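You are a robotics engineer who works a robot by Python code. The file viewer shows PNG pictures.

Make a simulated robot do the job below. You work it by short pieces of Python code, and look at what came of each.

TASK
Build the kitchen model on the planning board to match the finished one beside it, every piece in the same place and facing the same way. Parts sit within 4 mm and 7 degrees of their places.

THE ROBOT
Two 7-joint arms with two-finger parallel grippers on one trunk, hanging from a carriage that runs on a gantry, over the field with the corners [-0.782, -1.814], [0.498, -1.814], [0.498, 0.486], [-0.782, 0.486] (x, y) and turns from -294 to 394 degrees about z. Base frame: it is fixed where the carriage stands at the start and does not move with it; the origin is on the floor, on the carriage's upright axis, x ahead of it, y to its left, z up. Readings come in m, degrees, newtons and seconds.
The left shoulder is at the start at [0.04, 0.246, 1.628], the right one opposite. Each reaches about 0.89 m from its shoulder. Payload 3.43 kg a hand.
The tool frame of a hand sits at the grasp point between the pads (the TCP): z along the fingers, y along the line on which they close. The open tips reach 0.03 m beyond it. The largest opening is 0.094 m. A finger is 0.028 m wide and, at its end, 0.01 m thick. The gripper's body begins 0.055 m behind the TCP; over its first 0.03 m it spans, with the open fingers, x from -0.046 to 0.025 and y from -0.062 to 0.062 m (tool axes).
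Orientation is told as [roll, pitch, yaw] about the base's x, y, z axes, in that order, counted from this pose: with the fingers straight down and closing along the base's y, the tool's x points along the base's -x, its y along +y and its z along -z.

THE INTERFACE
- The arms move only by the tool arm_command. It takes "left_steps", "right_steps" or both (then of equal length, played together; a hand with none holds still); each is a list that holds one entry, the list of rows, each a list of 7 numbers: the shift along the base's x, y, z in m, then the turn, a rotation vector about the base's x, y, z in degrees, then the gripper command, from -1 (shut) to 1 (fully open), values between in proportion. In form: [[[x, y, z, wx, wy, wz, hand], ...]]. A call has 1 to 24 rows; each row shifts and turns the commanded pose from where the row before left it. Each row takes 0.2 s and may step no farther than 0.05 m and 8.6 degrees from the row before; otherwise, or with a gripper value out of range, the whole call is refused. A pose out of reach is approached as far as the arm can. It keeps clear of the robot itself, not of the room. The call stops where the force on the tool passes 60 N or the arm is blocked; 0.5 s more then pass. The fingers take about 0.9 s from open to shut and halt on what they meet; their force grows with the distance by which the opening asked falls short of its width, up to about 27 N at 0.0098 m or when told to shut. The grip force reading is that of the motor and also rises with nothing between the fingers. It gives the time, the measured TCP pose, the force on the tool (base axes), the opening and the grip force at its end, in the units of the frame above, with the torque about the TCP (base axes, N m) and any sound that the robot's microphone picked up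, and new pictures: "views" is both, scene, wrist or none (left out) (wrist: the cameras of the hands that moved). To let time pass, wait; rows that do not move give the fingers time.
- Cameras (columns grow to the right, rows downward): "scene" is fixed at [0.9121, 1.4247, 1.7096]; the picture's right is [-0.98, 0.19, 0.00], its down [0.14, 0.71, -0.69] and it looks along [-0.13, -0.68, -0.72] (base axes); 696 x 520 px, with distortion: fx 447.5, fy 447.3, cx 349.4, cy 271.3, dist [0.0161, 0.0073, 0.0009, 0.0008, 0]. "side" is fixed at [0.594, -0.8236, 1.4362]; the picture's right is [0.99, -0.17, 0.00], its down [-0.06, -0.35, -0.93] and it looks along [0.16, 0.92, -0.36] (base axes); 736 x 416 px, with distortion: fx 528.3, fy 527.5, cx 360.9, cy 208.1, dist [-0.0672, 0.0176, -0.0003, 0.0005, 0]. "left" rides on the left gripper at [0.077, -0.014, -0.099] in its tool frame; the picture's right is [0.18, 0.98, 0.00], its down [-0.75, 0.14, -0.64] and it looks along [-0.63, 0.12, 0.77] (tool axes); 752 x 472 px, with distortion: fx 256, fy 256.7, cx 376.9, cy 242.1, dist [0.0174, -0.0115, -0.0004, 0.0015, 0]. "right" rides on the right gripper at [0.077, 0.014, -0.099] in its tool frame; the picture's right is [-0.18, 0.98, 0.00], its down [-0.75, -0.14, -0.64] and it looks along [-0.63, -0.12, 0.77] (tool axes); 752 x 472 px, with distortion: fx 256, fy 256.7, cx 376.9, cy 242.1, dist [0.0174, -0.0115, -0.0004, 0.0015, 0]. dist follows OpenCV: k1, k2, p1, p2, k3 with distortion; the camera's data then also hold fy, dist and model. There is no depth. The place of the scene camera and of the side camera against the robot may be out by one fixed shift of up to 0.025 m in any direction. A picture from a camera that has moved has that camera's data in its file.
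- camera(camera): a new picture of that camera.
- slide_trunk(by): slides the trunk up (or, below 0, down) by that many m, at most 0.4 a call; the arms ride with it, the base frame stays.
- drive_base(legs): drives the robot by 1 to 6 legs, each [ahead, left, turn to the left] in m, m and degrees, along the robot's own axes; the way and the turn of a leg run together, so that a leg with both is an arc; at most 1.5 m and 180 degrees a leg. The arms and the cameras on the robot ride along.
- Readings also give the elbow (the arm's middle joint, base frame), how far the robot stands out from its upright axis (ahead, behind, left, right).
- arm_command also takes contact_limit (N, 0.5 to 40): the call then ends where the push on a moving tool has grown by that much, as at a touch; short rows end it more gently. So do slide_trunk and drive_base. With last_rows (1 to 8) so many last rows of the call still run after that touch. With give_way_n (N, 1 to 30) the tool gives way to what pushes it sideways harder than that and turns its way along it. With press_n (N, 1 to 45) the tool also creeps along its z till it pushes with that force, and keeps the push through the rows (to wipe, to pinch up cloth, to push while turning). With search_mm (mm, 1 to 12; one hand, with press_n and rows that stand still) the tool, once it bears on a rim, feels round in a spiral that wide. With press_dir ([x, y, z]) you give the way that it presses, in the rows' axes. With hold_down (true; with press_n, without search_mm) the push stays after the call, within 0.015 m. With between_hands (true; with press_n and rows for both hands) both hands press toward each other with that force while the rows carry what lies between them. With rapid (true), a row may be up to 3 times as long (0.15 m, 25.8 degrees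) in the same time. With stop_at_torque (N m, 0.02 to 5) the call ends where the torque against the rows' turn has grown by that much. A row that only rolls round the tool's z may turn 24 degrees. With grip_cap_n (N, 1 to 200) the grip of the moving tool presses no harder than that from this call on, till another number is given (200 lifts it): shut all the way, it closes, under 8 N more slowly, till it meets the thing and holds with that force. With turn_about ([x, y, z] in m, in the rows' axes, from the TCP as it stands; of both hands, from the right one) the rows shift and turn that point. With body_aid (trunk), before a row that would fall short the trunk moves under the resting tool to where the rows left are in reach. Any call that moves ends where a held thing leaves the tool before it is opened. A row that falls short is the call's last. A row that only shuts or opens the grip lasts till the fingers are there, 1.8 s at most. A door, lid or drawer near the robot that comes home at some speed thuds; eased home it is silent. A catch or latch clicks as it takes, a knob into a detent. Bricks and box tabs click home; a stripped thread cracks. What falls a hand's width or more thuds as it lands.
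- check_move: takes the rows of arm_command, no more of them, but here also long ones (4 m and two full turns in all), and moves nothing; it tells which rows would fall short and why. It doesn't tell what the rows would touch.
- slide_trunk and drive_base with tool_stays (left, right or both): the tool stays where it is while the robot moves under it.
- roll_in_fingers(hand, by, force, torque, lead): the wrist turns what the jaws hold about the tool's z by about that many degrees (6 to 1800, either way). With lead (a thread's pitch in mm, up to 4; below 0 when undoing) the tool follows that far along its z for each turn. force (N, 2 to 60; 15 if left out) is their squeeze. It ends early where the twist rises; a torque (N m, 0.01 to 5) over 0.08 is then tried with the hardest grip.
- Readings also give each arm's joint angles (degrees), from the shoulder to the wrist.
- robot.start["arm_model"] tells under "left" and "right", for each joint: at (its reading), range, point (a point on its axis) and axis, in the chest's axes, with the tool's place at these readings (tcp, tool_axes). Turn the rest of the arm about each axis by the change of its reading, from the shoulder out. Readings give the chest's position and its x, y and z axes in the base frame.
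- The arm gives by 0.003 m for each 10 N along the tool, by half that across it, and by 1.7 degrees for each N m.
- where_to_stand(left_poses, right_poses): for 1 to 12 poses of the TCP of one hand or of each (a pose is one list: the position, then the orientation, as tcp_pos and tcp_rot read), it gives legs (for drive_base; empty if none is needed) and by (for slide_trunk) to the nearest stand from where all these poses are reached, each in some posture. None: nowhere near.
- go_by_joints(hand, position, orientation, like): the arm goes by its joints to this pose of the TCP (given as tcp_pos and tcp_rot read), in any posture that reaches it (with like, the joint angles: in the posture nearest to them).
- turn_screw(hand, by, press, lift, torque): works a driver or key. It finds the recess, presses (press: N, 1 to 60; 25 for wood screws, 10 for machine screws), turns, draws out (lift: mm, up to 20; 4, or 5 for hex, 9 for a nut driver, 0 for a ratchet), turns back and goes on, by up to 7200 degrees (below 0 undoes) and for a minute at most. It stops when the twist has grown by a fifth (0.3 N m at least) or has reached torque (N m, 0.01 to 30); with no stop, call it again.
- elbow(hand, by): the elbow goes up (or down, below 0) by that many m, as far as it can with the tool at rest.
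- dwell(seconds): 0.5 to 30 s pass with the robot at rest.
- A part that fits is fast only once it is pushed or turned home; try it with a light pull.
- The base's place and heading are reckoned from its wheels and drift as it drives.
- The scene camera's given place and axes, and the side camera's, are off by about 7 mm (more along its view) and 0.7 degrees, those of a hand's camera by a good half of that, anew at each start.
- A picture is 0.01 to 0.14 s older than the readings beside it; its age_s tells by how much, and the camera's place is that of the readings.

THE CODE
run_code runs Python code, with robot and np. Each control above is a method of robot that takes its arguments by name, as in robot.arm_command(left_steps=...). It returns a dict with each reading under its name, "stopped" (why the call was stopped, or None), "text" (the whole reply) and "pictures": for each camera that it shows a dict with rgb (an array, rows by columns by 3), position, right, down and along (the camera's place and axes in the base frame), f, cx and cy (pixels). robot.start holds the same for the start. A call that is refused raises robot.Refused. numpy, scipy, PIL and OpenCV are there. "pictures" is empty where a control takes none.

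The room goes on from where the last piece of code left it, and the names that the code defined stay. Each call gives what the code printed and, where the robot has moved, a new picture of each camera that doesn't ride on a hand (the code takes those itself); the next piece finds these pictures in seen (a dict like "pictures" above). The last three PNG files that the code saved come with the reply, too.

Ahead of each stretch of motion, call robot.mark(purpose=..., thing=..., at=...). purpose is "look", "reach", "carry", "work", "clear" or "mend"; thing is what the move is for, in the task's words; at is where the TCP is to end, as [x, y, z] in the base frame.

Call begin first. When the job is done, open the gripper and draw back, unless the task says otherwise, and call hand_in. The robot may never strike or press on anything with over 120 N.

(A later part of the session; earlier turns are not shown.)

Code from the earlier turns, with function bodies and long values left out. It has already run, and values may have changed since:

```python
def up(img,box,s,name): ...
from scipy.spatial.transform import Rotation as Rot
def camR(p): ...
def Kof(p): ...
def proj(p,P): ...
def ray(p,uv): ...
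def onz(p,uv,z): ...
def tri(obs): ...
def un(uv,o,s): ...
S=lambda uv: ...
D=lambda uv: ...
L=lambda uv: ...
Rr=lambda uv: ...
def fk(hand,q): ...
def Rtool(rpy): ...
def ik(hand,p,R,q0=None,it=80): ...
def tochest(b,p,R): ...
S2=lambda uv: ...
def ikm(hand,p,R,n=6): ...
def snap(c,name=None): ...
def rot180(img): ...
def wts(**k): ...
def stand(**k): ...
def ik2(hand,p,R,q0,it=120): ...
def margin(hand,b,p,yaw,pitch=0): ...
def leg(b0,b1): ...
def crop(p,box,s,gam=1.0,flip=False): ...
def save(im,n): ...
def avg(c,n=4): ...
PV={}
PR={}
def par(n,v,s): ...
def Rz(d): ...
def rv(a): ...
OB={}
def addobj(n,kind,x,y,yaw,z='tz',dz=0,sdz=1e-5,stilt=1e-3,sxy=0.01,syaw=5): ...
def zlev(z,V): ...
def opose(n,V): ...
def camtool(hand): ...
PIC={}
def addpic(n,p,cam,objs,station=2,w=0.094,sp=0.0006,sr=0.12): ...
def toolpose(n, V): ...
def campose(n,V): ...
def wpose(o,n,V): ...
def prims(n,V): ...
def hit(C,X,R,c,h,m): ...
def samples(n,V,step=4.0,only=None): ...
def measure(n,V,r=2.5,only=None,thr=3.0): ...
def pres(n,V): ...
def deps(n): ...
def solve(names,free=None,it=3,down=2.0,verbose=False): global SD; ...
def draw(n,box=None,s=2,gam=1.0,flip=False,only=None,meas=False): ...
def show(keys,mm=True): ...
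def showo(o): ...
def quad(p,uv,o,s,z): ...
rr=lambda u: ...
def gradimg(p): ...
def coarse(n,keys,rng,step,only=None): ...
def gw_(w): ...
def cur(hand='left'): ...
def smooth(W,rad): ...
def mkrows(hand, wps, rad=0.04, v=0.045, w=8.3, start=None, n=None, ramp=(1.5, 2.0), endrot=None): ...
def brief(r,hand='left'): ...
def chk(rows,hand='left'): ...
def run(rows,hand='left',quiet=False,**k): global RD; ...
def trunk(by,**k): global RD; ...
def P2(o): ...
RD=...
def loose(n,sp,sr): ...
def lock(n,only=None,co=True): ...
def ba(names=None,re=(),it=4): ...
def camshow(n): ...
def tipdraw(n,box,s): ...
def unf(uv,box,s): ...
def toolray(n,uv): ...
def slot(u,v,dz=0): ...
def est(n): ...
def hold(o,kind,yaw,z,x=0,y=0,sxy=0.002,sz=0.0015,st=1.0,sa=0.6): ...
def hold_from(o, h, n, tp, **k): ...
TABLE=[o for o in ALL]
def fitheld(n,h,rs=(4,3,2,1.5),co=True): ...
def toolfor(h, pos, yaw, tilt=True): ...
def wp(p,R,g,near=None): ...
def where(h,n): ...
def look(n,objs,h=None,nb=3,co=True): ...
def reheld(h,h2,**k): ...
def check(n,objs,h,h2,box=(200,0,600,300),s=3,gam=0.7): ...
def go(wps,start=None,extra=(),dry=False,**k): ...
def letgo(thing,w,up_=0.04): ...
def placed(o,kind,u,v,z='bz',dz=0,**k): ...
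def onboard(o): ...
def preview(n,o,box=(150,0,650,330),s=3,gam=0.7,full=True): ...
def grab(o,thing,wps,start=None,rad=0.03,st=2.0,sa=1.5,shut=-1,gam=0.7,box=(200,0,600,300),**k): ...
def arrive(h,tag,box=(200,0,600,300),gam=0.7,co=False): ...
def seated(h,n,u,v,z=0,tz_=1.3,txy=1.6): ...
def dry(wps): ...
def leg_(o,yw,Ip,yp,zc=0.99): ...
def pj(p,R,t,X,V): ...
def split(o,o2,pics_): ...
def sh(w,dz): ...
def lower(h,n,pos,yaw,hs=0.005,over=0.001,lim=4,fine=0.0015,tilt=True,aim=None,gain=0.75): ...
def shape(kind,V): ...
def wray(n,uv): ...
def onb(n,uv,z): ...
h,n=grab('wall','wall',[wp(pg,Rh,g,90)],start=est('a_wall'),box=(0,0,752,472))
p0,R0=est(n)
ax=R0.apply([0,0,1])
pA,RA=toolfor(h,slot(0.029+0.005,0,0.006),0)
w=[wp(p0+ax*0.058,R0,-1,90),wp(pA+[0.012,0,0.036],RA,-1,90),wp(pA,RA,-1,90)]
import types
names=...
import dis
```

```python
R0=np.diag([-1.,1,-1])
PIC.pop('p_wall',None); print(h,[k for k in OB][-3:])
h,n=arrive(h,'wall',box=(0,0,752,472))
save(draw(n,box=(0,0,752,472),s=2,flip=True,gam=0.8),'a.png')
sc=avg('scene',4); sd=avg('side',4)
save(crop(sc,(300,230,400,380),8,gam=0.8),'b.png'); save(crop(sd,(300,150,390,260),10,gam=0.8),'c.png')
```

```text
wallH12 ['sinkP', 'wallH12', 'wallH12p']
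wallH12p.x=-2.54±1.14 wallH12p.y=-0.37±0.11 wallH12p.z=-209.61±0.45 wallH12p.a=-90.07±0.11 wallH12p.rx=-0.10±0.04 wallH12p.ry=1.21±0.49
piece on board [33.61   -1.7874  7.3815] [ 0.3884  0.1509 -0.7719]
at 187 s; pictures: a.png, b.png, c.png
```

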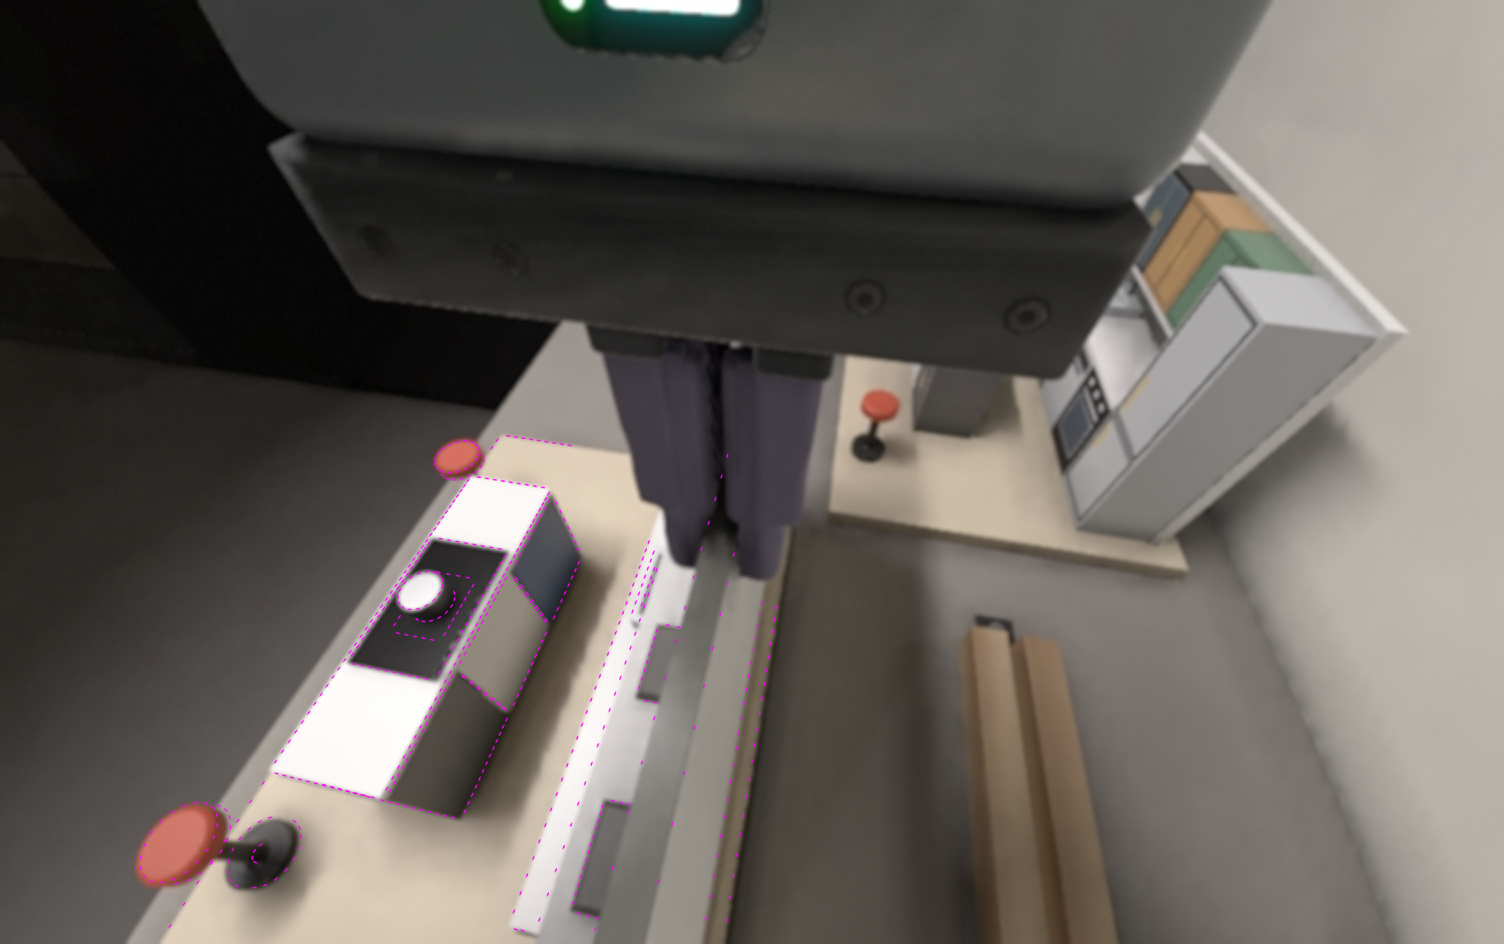

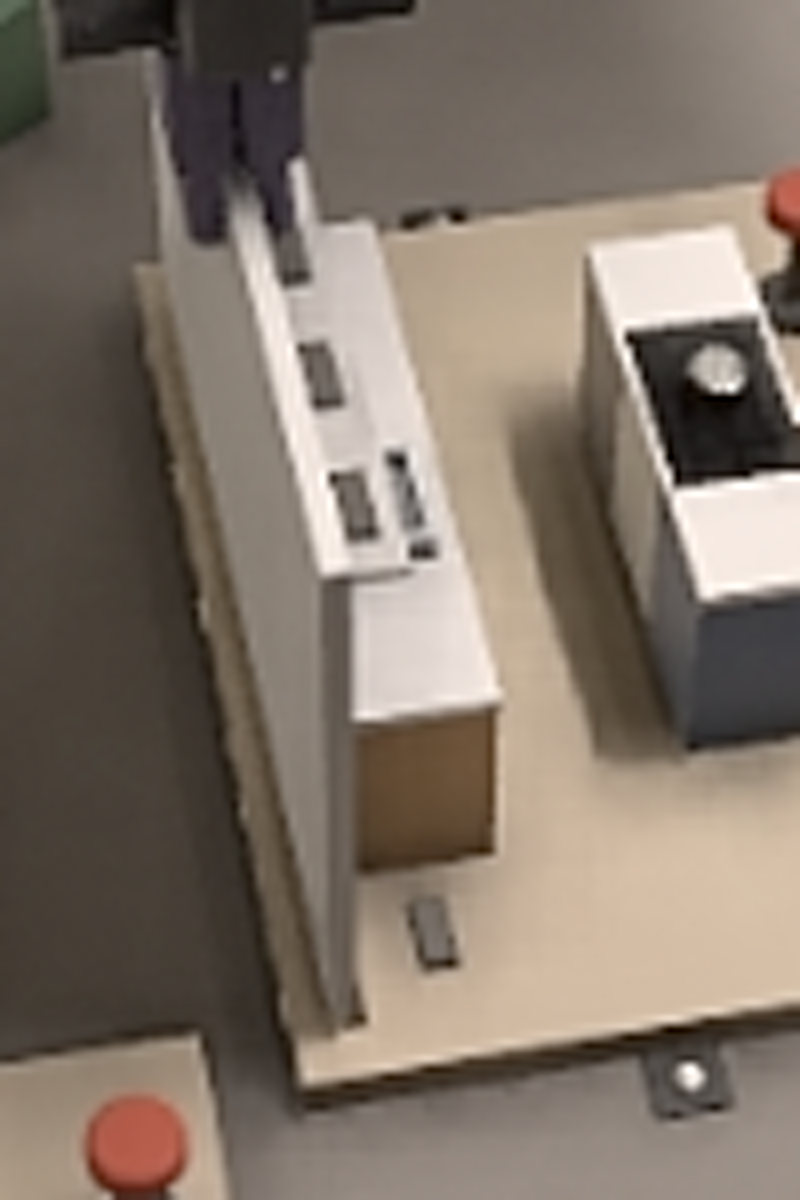

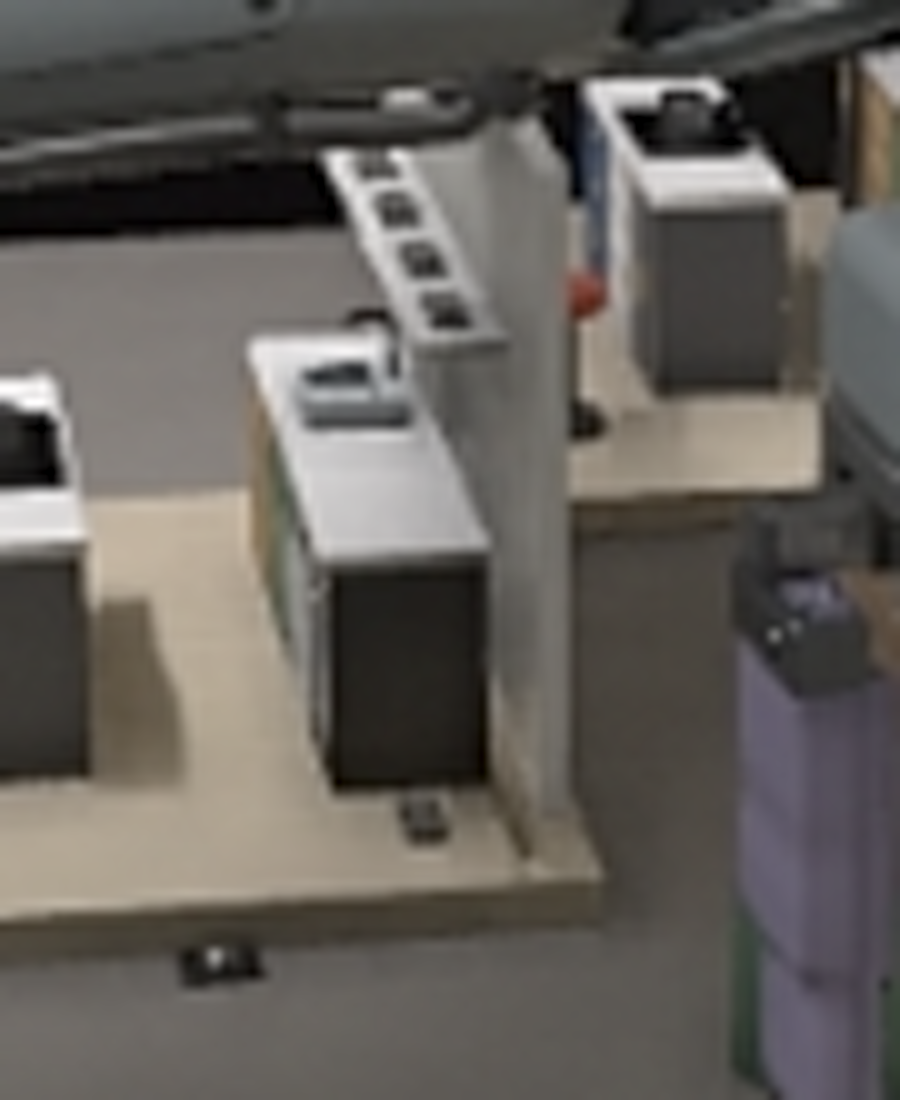

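```python
print([(k,PIC[k]['cam']) for k in PIC if PIC[k]['cam']!='left'])
print({k:(v if not hasattr(v,'shape') or v.size<10 else v.shape) for k,v in PIC[n].items() if k not in('obs',)})
print([k for k in PV if k.split('.')[0] in('scene','side','left') or k.startswith(n+'.') ])
for k in PV:
    if k.split('.')[0] in('scene','side','left') or k.startswith(n+'.'): print(k,round(PV[k],5),PR[k])
dis.dis(addobj)
```

```text
[('sc0', 'scene'), ('sd0', 'side'), ('R0', 'right'), ('R1', 'right'), ('R3', 'right')]
{'position': array([0.832 , 0.61  , 1.1319]), 'right': array([-0.9813, -0.1925,  0.0029]), 'down': array([-0.1456,  0.7522,  0.6426]), 'along': array([-0.1259,  0.6302, -0.7662]), 'f': 256.0, 'cx': 376.9, 'cy': 242.1, 'fy': 256.7, 'dist': array([ 0.0174, -0.0115, -0.0004,  0.0015,  0.    ]), 'model': 'radial', 'age_s': 0.112, 'rgb': (472, 752, 3), 'cam': 'left', 'objs': ['board', 'fr', 'pa', 'ww', 'gw', 'bw', 'ow', 'stand', 'ovP', 'dwP', 'gbP', 'odP', 'dgP', 'wdP', 'blP', 'wt1P', 'wt2P', 'hobP', 'st2P', 'st1P', 'sinkP', 'wallH12p'], 'station': 2, 'w': 0.0097, 'R': array([[-0.9813, -0.1925,  0.0029],
       [-0.1456,  0.7522,  0.6426],
       [-0.1259,  0.6302, -0.7662]]), 'f32': (472, 752, 3), 'gx': (472, 752, 3), 'gy': (472, 752, 3)}
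['scene.tx', 'scene.rx', 'scene.ty', 'scene.ry', 'scene.tz', 'scene.rz', 'scene.f', 'side.tx', 'side.rx', 'side.ty', 'side.ry', 'side.tz', 'side.rz', 'side.f', 'left.tx', 'left.rx', 'left.ty', 'left.ry', 'left.tz', 'left.rz', 'left.f', 'scene.k1', 'scene.k2', 'scene.cx', 'scene.cy', 'scene.fy', 'side.k1', 'side.k2', 'side.cx', 'side.cy', 'side.fy', 'left.k1', 'left.k2', 'left.cx', 'left.cy', 'left.fy', 'p_wall.tx', 'p_wall.rx', 'p_wall.ty', 'p_wall.ry', 'p_wall.tz', 'p_wall.rz']
scene.tx 0.00142 (0.0, 0.018)
scene.rx -0.09791 (0.0, 0.8)
scene.ty -0.01312 (0.0, 0.018)
scene.ry -0.37174 (0.0, 0.8)
scene.tz 0.00171 (0.0, 0.018)
scene.rz -0.03416 (0.0, 0.8)
scene.f 6e-05 (0.0, 0.003)
side.tx 0.0011 (0.0, 0.018)
side.rx -0.01187 (0.0, 0.8)
side.ty -0.02478 (0.0, 0.018)
side.ry -0.04274 (0.0, 0.8)
side.tz -0.00033 (0.0, 0.018)
side.rz 0.13893 (0.0, 0.8)
side.f 0.00138 (0.0, 0.003)
left.tx 0.00025 (0.0008, 0.0006)
left.rx -0.03355 (0.0, 0.4)
left.ty -0.00267 (-0.0031, 0.0004)
left.ry 1.01657 (0.0, 0.4)
left.tz 0.00091 (0.0014, 0.0006)
left.rz 0.1899 (0.0, 0.4)
left.f -0.00035 (0.0, 0.003)
scene.k1 -0.00146 (0.0, 0.005)
scene.k2 -0.00012 (0.0, 0.002)
scene.cx 0.00163 (0.0, 0.005)
scene.cy -0.00027 (0.0, 0.005)
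scene.fy 0.00061 (0.0, 0.002)
side.k1 -0.0006 (0.0, 0.005)
side.k2 -1e-05 (0.0, 0.002)
side.cx -0.00045 (0.0, 0.005)
side.cy 0.00128 (0.0, 0.005)
side.fy 4e-05 (0.0, 0.002)
left.k1 -0.00099 (0.0, 0.005)
left.k2 0.00031 (0.0, 0.002)
left.cx -0.00093 (0.0, 0.005)
left.cy -0.00297 (0.0, 0.005)
left.fy -0.00022 (0.0, 0.002)
p_wall.tx 0.00027 (0, 0.0006)
p_wall.rx 0.07833 (0, 0.12)
p_wall.ty -0.00076 (0, 0.0006)
p_wall.ry 0.07225 (0, 0.12)
p_wall.tz 0.00038 (0, 0.0006)
p_wall.rz 0.01165 (0, 0.12)
 38           RESUME                   0

 39           LOAD_GLOBAL              1 (dict + NULL)
              LOAD_FAST_LOAD_FAST     21 (kind, z)
              LOAD_CONST               1 (False)
              LOAD_CONST               2 (('kind', 'z', 'held'))
              CALL_KW                  3
              LOAD_GLOBAL              2 (OB)
              LOAD_FAST                0 (n)
              STORE_SUBSCR

 40           LOAD_GLOBAL              5 (par + NULL)
              LOAD_FAST                0 (n)
              LOAD_CONST               3 ('.x')
              BINARY_OP                0 (+)
              LOAD_FAST_LOAD_FAST     41 (x, sxy)
              CALL                     3
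              POP_TOP
              LOAD_GLOBAL              5 (par + NULL)
              LOAD_FAST                0 (n)
              LOAD_CONST               4 ('.y')
              BINARY_OP                0 (+)
              LOAD_FAST_LOAD_FAST     57 (y, sxy)
              CALL                     3
              POP_TOP
              LOAD_GLOBAL              5 (par + NULL)
              LOAD_FAST                0 (n)
              LOAD_CONST               5 ('.a')
              BINARY_OP                0 (+)
              LOAD_FAST_LOAD_FAST     74 (yaw, syaw)
              CALL                     3
              POP_TOP
              LOAD_GLOBAL              5 (par + NULL)
              LOAD_FAST                0 (n)
              LOAD_CONST               6 ('.z')
              BINARY_OP                0 (+)
              LOAD_FAST_LOAD_FAST    103 (dz, sdz)
              CALL                     3
              POP_TOP
              LOAD_GLOBAL              5 (par + NULL)
              LOAD_FAST                0 (n)
              LOAD_CONST               7 ('.rx')
              BINARY_OP                0 (+)
              LOAD_CONST               8 (0)
              LOAD_FAST                8 (stilt)
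              CALL                     3
              POP_TOP
              LOAD_GLOBAL              5 (par + NULL)
              LOAD_FAST                0 (n)
              LOAD_CONST               9 ('.ry')
              BINARY_OP                0 (+)
              LOAD_CONST               8 (0)
              LOAD_FAST                8 (stilt)
              CALL                     3
              POP_TOP
              RETURN_CONST             0 (None)
at 187 s; pictures: none, as the robot has not moved
```

```python
def fixedpics(tag,objs):
    out=[]
    for cam in('scene','side'):
        nn=cam[:2]+'_'+tag; addpic(nn,avg(cam,5),cam,list(objs)); out.append(nn)
    return out
pt,Rt=est(n)
Rw_,tw_=wpose(h,n,PV); print(tw_,Rot.from_matrix(Rw_).as_euler('xyz',degrees=True))
addobj('wallQ','wall',tw_[0],tw_[1]+0.002,0.4,z='tz',dz=tw_[2]-PV['tz'],sdz=0.002,stilt=0.7,sxy=0.003,syaw=1)
PLACED=['board','ovP','dwP','gbP','odP','dgP','wdP','blP','wt1P','wt2P','hobP','st2P','st1P','sinkP']
ns=fixedpics('wall',PLACED+['wallQ'])
print([k for k in PV if k.startswith(ns[0])])
PIC['p_wallQ']=dict(PIC[n]); PIC['p_wallQ']['objs']=PLACED+['wallQ']
for s_ in('tx','ty','tz','rx','ry','rz'): PV['p_wallQ.'+s_]=PV[n+'.'+s_]; PR['p_wallQ.'+s_]=PR[n+'.'+s_]
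for nn in ns+['p_wallQ']: measure(nn,PV,2.0)
save(draw(ns[0],(300,230,400,380),8,gam=0.8),'b.png'); save(draw(ns[1],(300,150,390,260),10,gam=0.8),'c.png')
```

```text
[0.8168 0.6849 0.824 ] [-0.7719  0.1509  0.4103]
['sc_wall.tx', 'sc_wall.rx', 'sc_wall.ty', 'sc_wall.ry', 'sc_wall.tz', 'sc_wall.rz']
at 187 s; pictures: b.png, c.png
```

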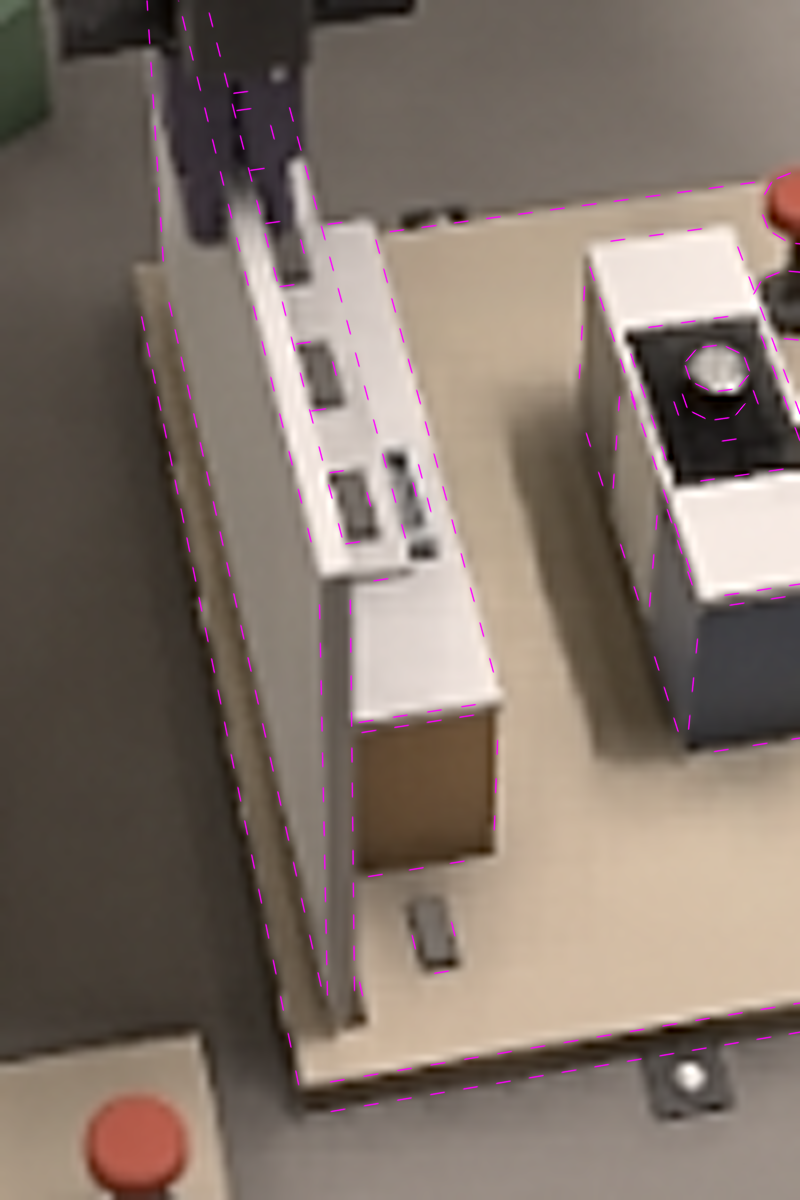

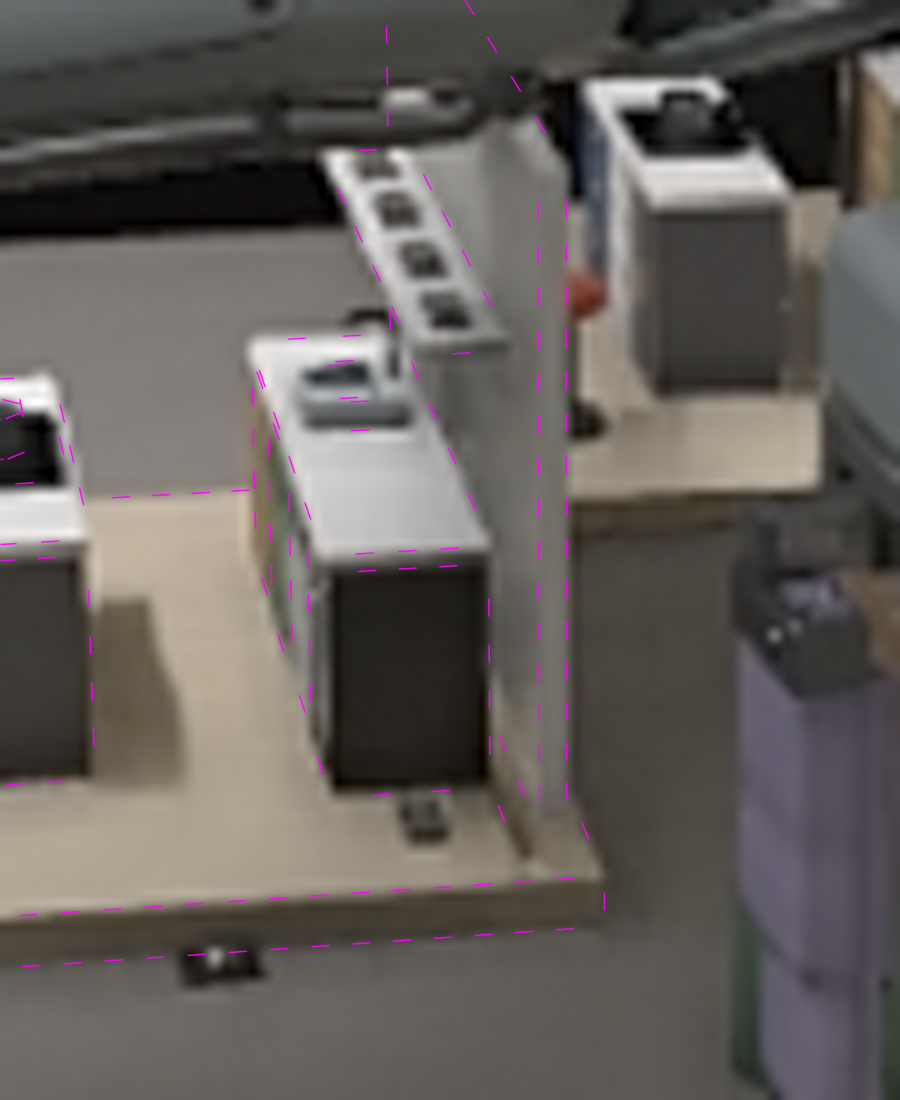

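```python
NS=ns+['p_wallQ']
fr_=lambda k:k.split('.')[0] in ['wallQ']+NS
for nn in ns:
    for s_ in('tx','ty','tz'): print(PR[nn+'.'+s_],end=' '); PR[nn+'.'+s_]=(0,0.0008)
    for s_ in('rx','ry','rz'): PR[nn+'.'+s_]=(0,0.03)
for r_ in(2,1.5,1.5):
    for nn in NS: measure(nn,PV,r_,thr=2.0)
    solve(NS,free=fr_,down=1.5)
showo('wallQ'); onboard('wallQ')
for nn in NS: print(nn,[round(PV[nn+'.'+s_]*(1000 if s_[0]=='t' else 1),2) for s_ in('tx','ty','tz','rx','ry','rz')])
def corners(o):
    Rw_,tw_=opose(o,PV); Rb,tb=opose('board',PV)
    for sy in(-1,1):
        for z_ in(0,PV['wh']): print(sy,z_,np.round(Rb.T@(Rw_@np.array([0,sy*PV['wl']/2,z_])+tw_-tb)*1000,2))
corners('wallQ')
old={k:PV[k] for k in PV}
solve(NS,free=lambda k:fr_(k) or k in('wh','fz'),down=1.5); show(['wh','fz']); showo('wallQ'); corners('wallQ')
PV.update(old)
print(est(n)[0],est(n)[1].as_euler('xyz',degrees=True))
save(draw('p_wallQ',box=(250,0,500,250),s=5,flip=True,gam=0.8),'a.png')
```

```text
(0.0, 1e-06) (0.0, 1e-06) (0.0, 1e-06) (0.0, 1e-06) (0.0, 1e-06) (0.0, 1e-06) wallQ.x=816.17±0.11 wallQ.y=686.72±0.63 wallQ.z=23.84±0.36 wallQ.a=0.57±0.05 wallQ.rx=-0.23±0.25 wallQ.ry=0.18±0.04
wallQ [33.02  0.06  7.98] [ 0.55  0.18 -0.23]
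sc_wall [np.float64(0.0), np.float64(0.0), np.float64(0.0), np.float64(0.0), np.float64(0.0), np.float64(0.0)]
si_wall [np.float64(0.0), np.float64(0.0), np.float64(0.0), np.float64(0.0), np.float64(0.0), np.float64(0.0)]
p_wallQ [np.float64(-0.17), np.float64(-0.36), np.float64(-0.76), np.float64(0.2), np.float64(0.11), np.float64(0.0)]
-1 0 [  34.49 -152.98    8.61]
-1 0.1993177016235443 [  35.12 -152.17  207.92]
1 0 [ 31.55 153.1    7.36]
1 0.1993177016235443 [ 32.18 153.91 206.68]
wh=196.96±1.61 fz=132.37±1.32
wallQ.x=816.24±0.13 wallQ.y=687.29±0.65 wallQ.z=23.70±1.34 wallQ.a=0.54±0.05 wallQ.rx=0.01±0.26 wallQ.ry=0.07±0.06
-1 0 [  34.5  -152.41    7.82]
-1 0.19695977586658076 [  34.73 -152.45  204.78]
1 0 [ 31.71 153.67   7.87]
1 0.19695977586658076 [ 31.94 153.64 204.83]
[0.8173 0.6862 1.0334] [ 0.2523 -0.1345 90.5089]
at 187 s; pictures: a.png
```

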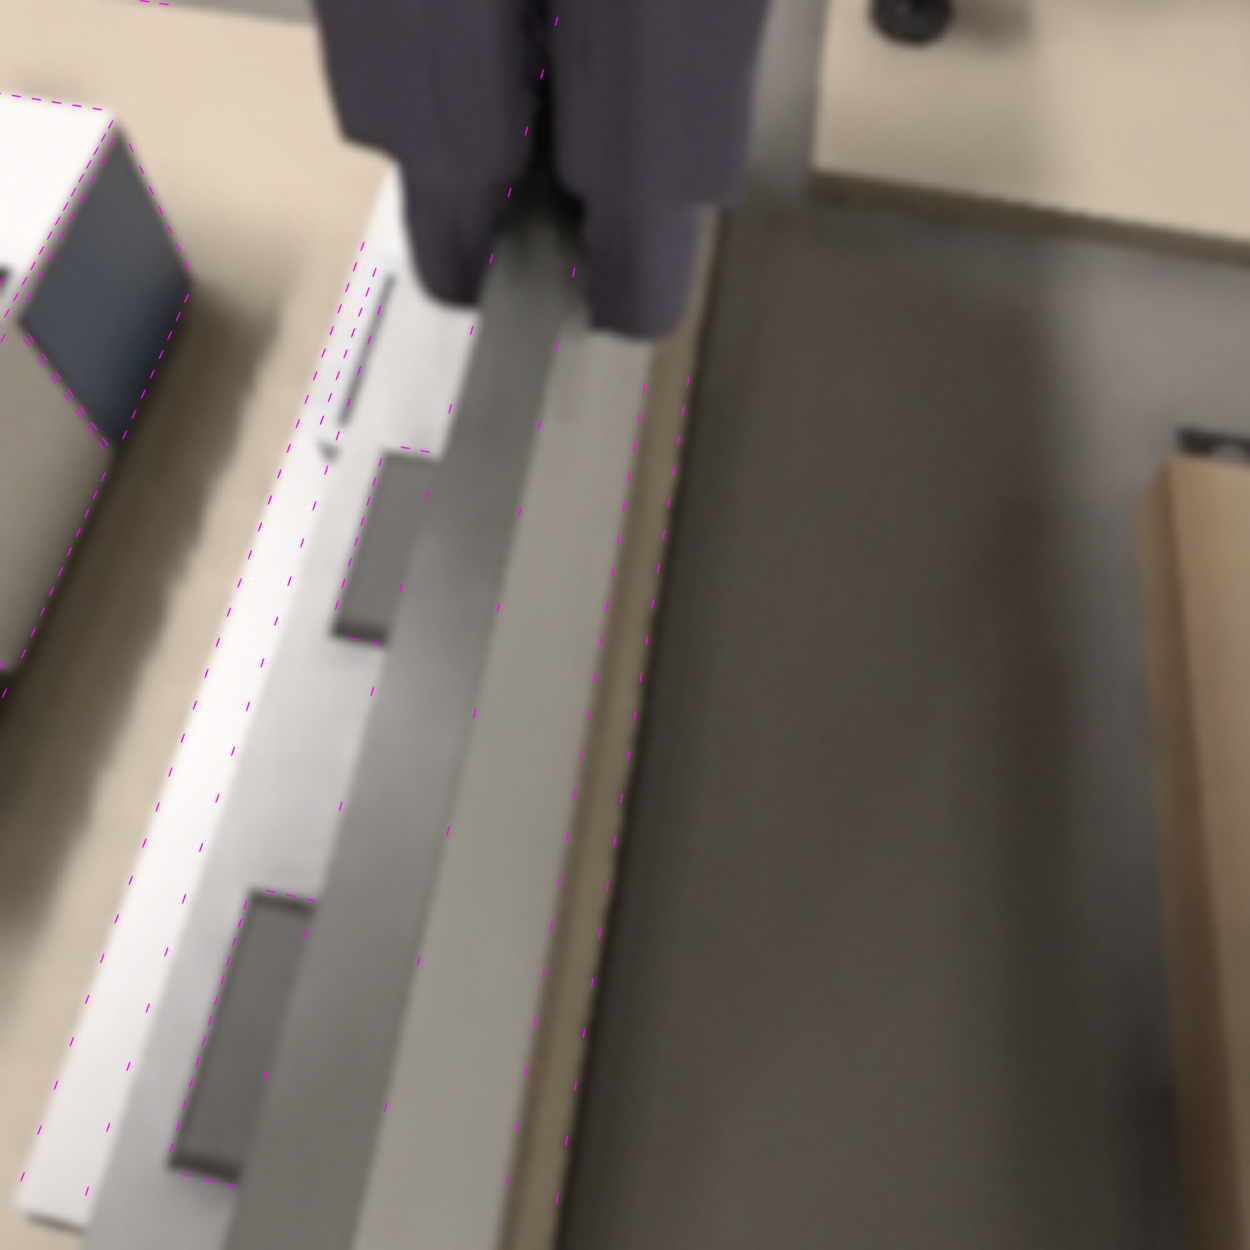

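```python
def wallfit(tag,prev,dp,dR,pics=True):
    """new free wall object, predicted from the previous one and the tool's move"""
    o='wall'+tag
    Rw_,tw_=opose(prev[0],PV); pt,Rt=est(prev[1])
    hn='w_'+tag; look(hn,PLACED)
    p2,R2=est(hn); dRm=(R2*Rt.inv()).as_matrix()
    Rn=dRm@Rw_; tn=p2+dRm@(tw_-pt); e=Rot.from_matrix(Rn).as_euler('xyz',degrees=True)
    addobj(o,'wall',tn[0],tn[1],e[2],z='tz',dz=tn[2]-PV['tz'],sdz=0.001,stilt=0.3,sxy=0.001,syaw=0.5)
    PV[o+'.rx']=e[0]; PR[o+'.rx']=(e[0],0.2); PV[o+'.ry']=e[1]; PR[o+'.ry']=(e[1],0.3)
    print('predicted',end=' '); onboard(o)
    PIC[hn]['objs']=PLACED+[o]
    NS=fixedpics(tag,PLACED+[o])+[hn]
    for r_ in(2.5,1.5,1.5):
        for nn in NS: measure(nn,PV,r_,thr=2.0)
        solve(NS,free=lambda k:k.split('.')[0] in [o,hn],down=1.5)
    showo(o); onboard(o); corners(o)
    print('tool',est(hn)[0],est(hn)[1].as_euler('xyz',degrees=True))
    save(draw(hn,box=(250,0,500,250),s=5,flip=True,gam=0.8),'a.png')
    save(draw(NS[0],(315,320,365,370),16,gam=0.8),'b.png'); save(draw(NS[1],(330,205,380,255),16,gam=0.8),'c.png')
    return o,hn
def delta(prev,u,v,z):
    Rw_,tw_=opose(prev[0],PV); pt,Rt=est(prev[1]); Rb,tb=opose('board',PV)
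    dRm=Rb@Rw_.T; d=slot(u,v,z)+dRm@(pt-tw_)-pt
    return d,Rot.from_matrix(dRm).as_rotvec(degrees=True)
W0=('wallQ','p_wallQ')
PV['wallQ.rx']=-0.12; PV['wallQ.y']=0.6870; PV['wallQ.ry']=0.13; PV['wallQ.x']=0.8162
d,wv=delta(W0,0.0296,0,0.002); print(d*1000,wv)
rows=[[float(x) for x in [*(d/3),*(wv/3),-1]]]*3
r=run(rows)
W1=wallfit('R',W0,d,wv)
```

```text
[-3.9371 -0.775  -5.9839] [ 0.1194 -0.1306 -0.5502]
t 188.2 pos [0.814, 0.6861, 1.0284] rot [0.0, 0.0, 90.0] F [-0.7, -0.4, -3.0] T [-0.03, 0.0, -0.01] w 0.0077 26.4 q [-12.1, -9.8, 38.0, 111.4, -1.7, -95.9, 58.5] trunk 0.081 stop None
  > left joints allow a turn about the tool's z of: [80.0, -160.0]
predicted wallR [29.76 -0.04  1.55] [ 0.06  0.26 -0.01]
wallR.x=813.29±0.11 wallR.y=687.11±0.39 wallR.z=18.27±0.34 wallR.a=0.02±0.04 wallR.rx=-0.06±0.15 wallR.ry=0.19±0.04
wallR [30.14  0.44  2.42] [-0.01  0.19 -0.06]
-1 0 [  30.13 -152.6     2.58]
-1 0.1993177016235443 [  30.8 -152.4  201.9]
1 0 [ 30.16 153.49   2.26]
1 0.1993177016235443 [ 30.84 153.7  201.58]
tool [0.8139 0.6867 1.0264] [ 0.2611 -0.1975 90.0485]
at 188 s; pictures: scene, side, a.png, b.png, c.png
```

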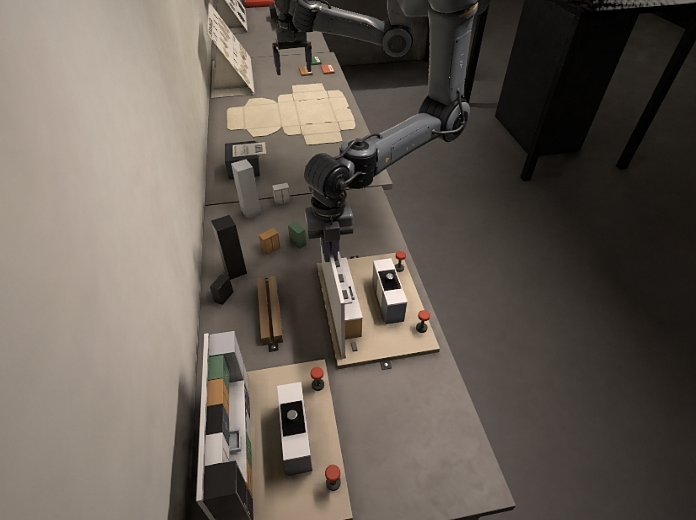

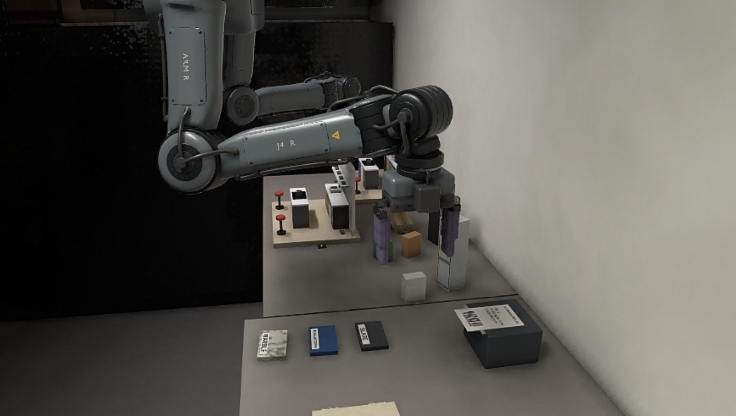

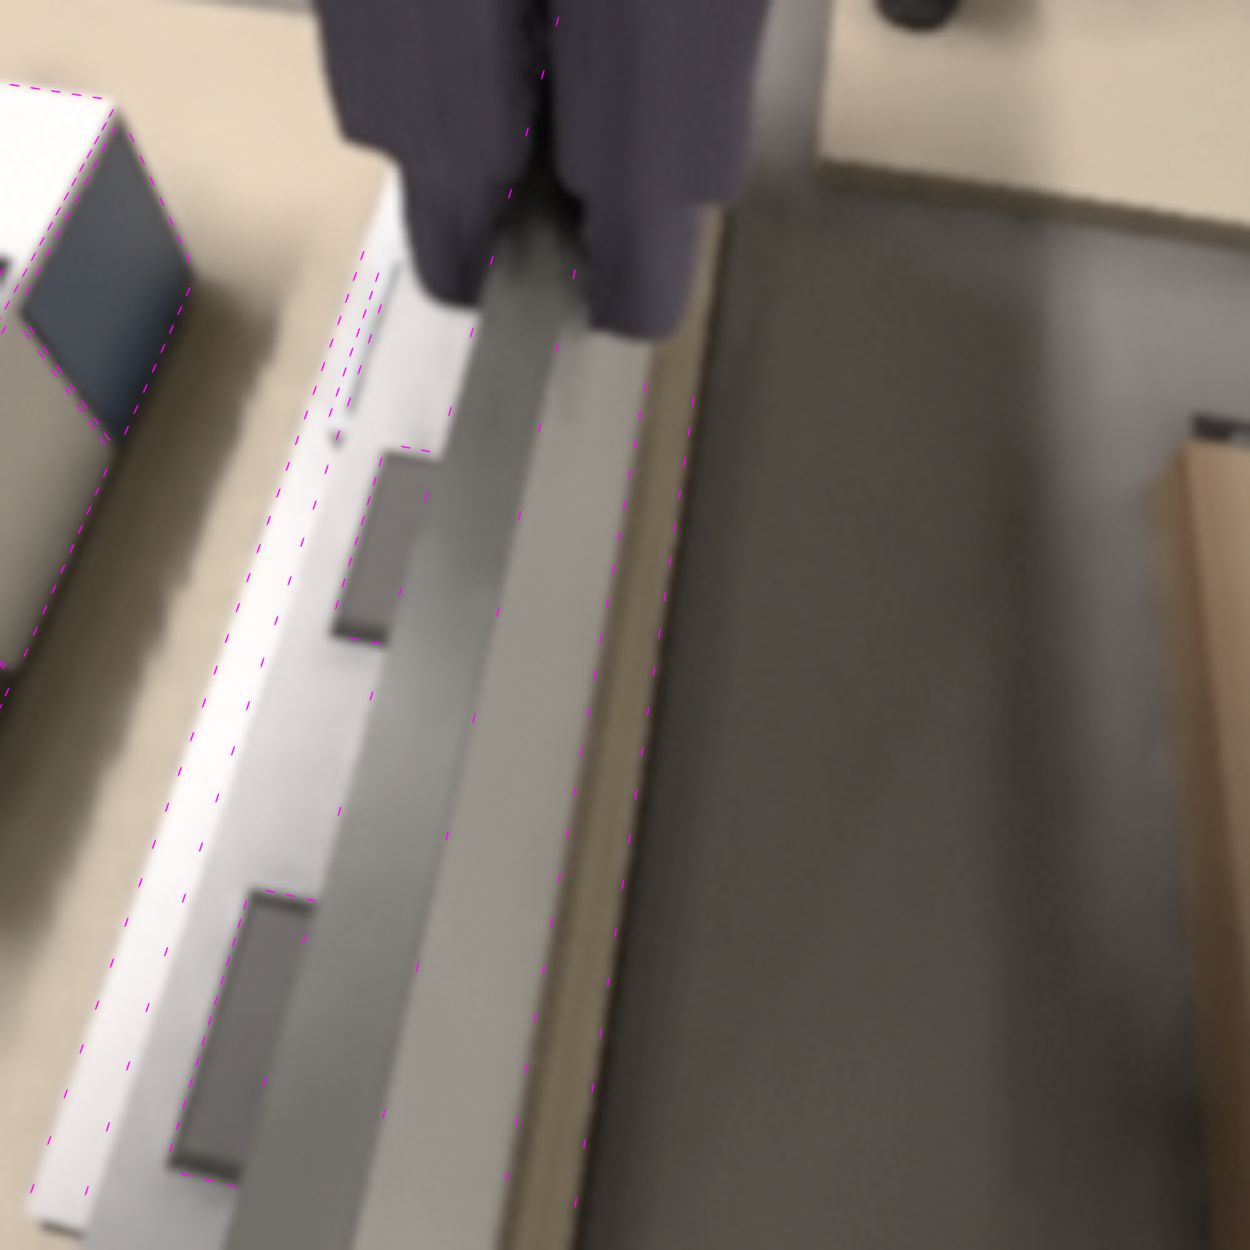

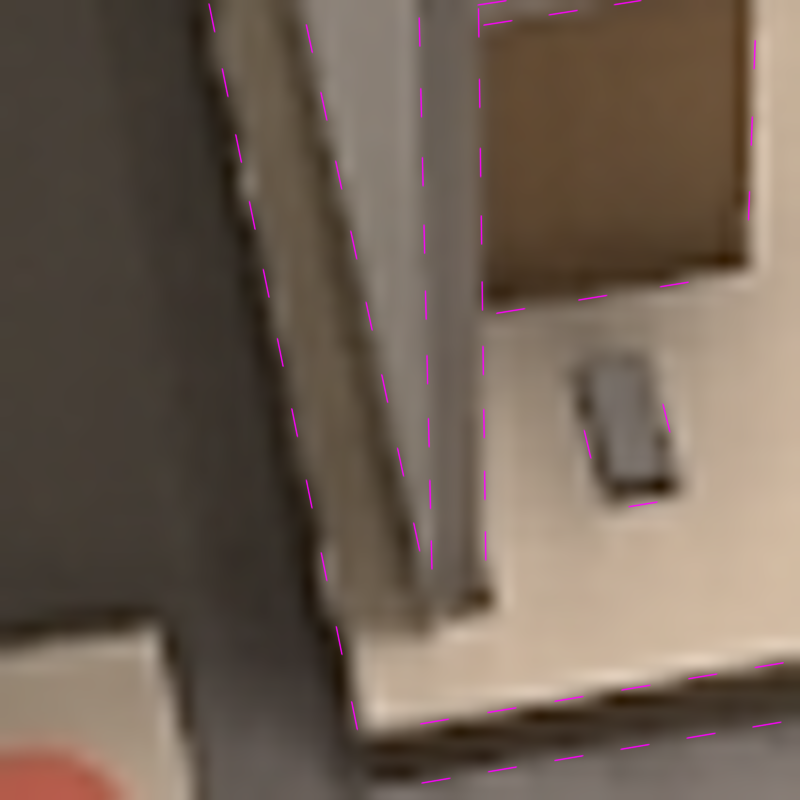

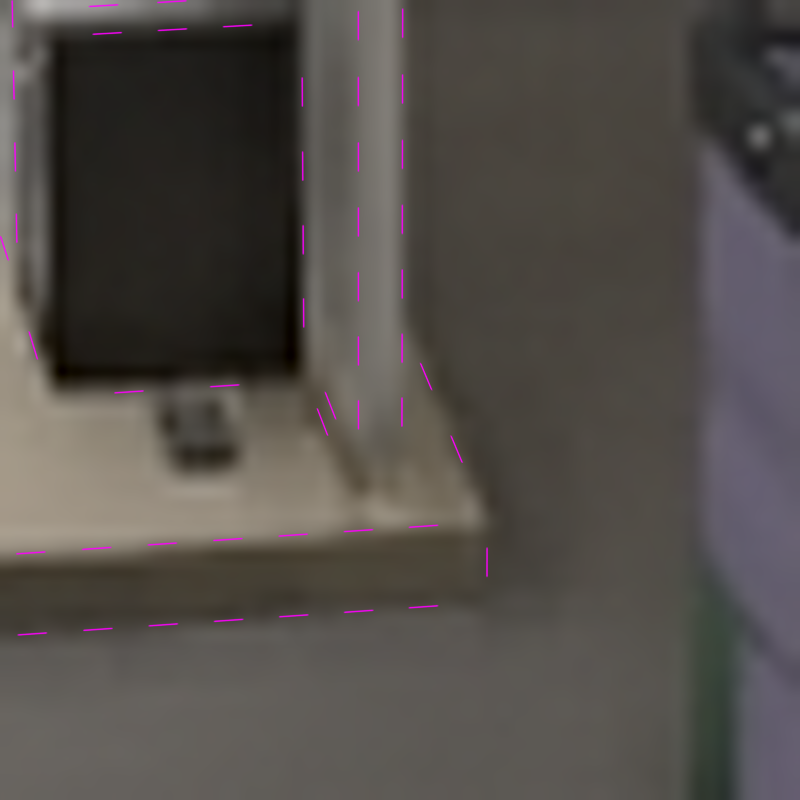

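```python
rows=[[-0.0010,-0.0003,-0.0004,0,0,0,-1]]+[[0,0,-0.0012,0,0,0,-1]]*4+[[0,0,-0.002,0,0,0,-1]]*4+[[0,0,-0.0014,0,0,0,-1]]*6
print(np.sum(rows,0)[:3])
r=run(rows,contact_limit=3)
print([l for l in r['text'].split('\n') if 'sound' in l or 'stopp' in l])
W2=wallfit('S',W1,None,None)
```

```text
[-0.001  -0.0003 -0.0216]
t 191.5 pos [0.813, 0.6858, 1.0105] rot [-0.1, 0.0, 90.0] F [1.1, 0.3, -1.6] T [-0.06, -0.03, -0.08] w 0.0077 26.7 q [-12.3, -9.9, 38.0, 108.8, -1.6, -93.0, 58.3] trunk 0.081 stop stopped in row 14 (left hand): the force on the tool changed by as much as was asked; the commanded pose now lies on the row's line, as far along as the tool got
  > left joints allow a turn about the tool's z of: [280.0, -170.0]
  > stopped in row 14 (left hand): the force on the tool changed by as much as was asked; the commanded pose now lies on the row's line, as far along as the tool got
["stopped in row 14 (left hand): the force on the tool changed by as much as was asked; the commanded pose now lies on the row's line, as far along as the tool got"]
predicted wallS [ 29.12  -1.72 -14.13] [-0.11 -0.02 -0.14]
wallS.x=811.34±0.19 wallS.y=685.26±0.39 wallS.z=-0.33±0.34 wallS.a=-0.04±0.05 wallS.rx=-0.19±0.16 wallS.ry=0.06±0.06
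wallS [ 28.2   -1.4  -16.18] [-0.06  0.06 -0.19]
-1 0 [  28.04 -154.45  -15.68]
-1 0.1993177016235443 [  28.25 -153.81  183.63]
1 0 [ 28.36 151.64 -16.68]
1 0.1993177016235443 [ 28.57 152.29 182.64]
tool [0.8117 0.6851 1.0093] [-0.0108 -0.2305 89.9354]
at 192 s; pictures: scene, side, a.png, b.png, c.png
```

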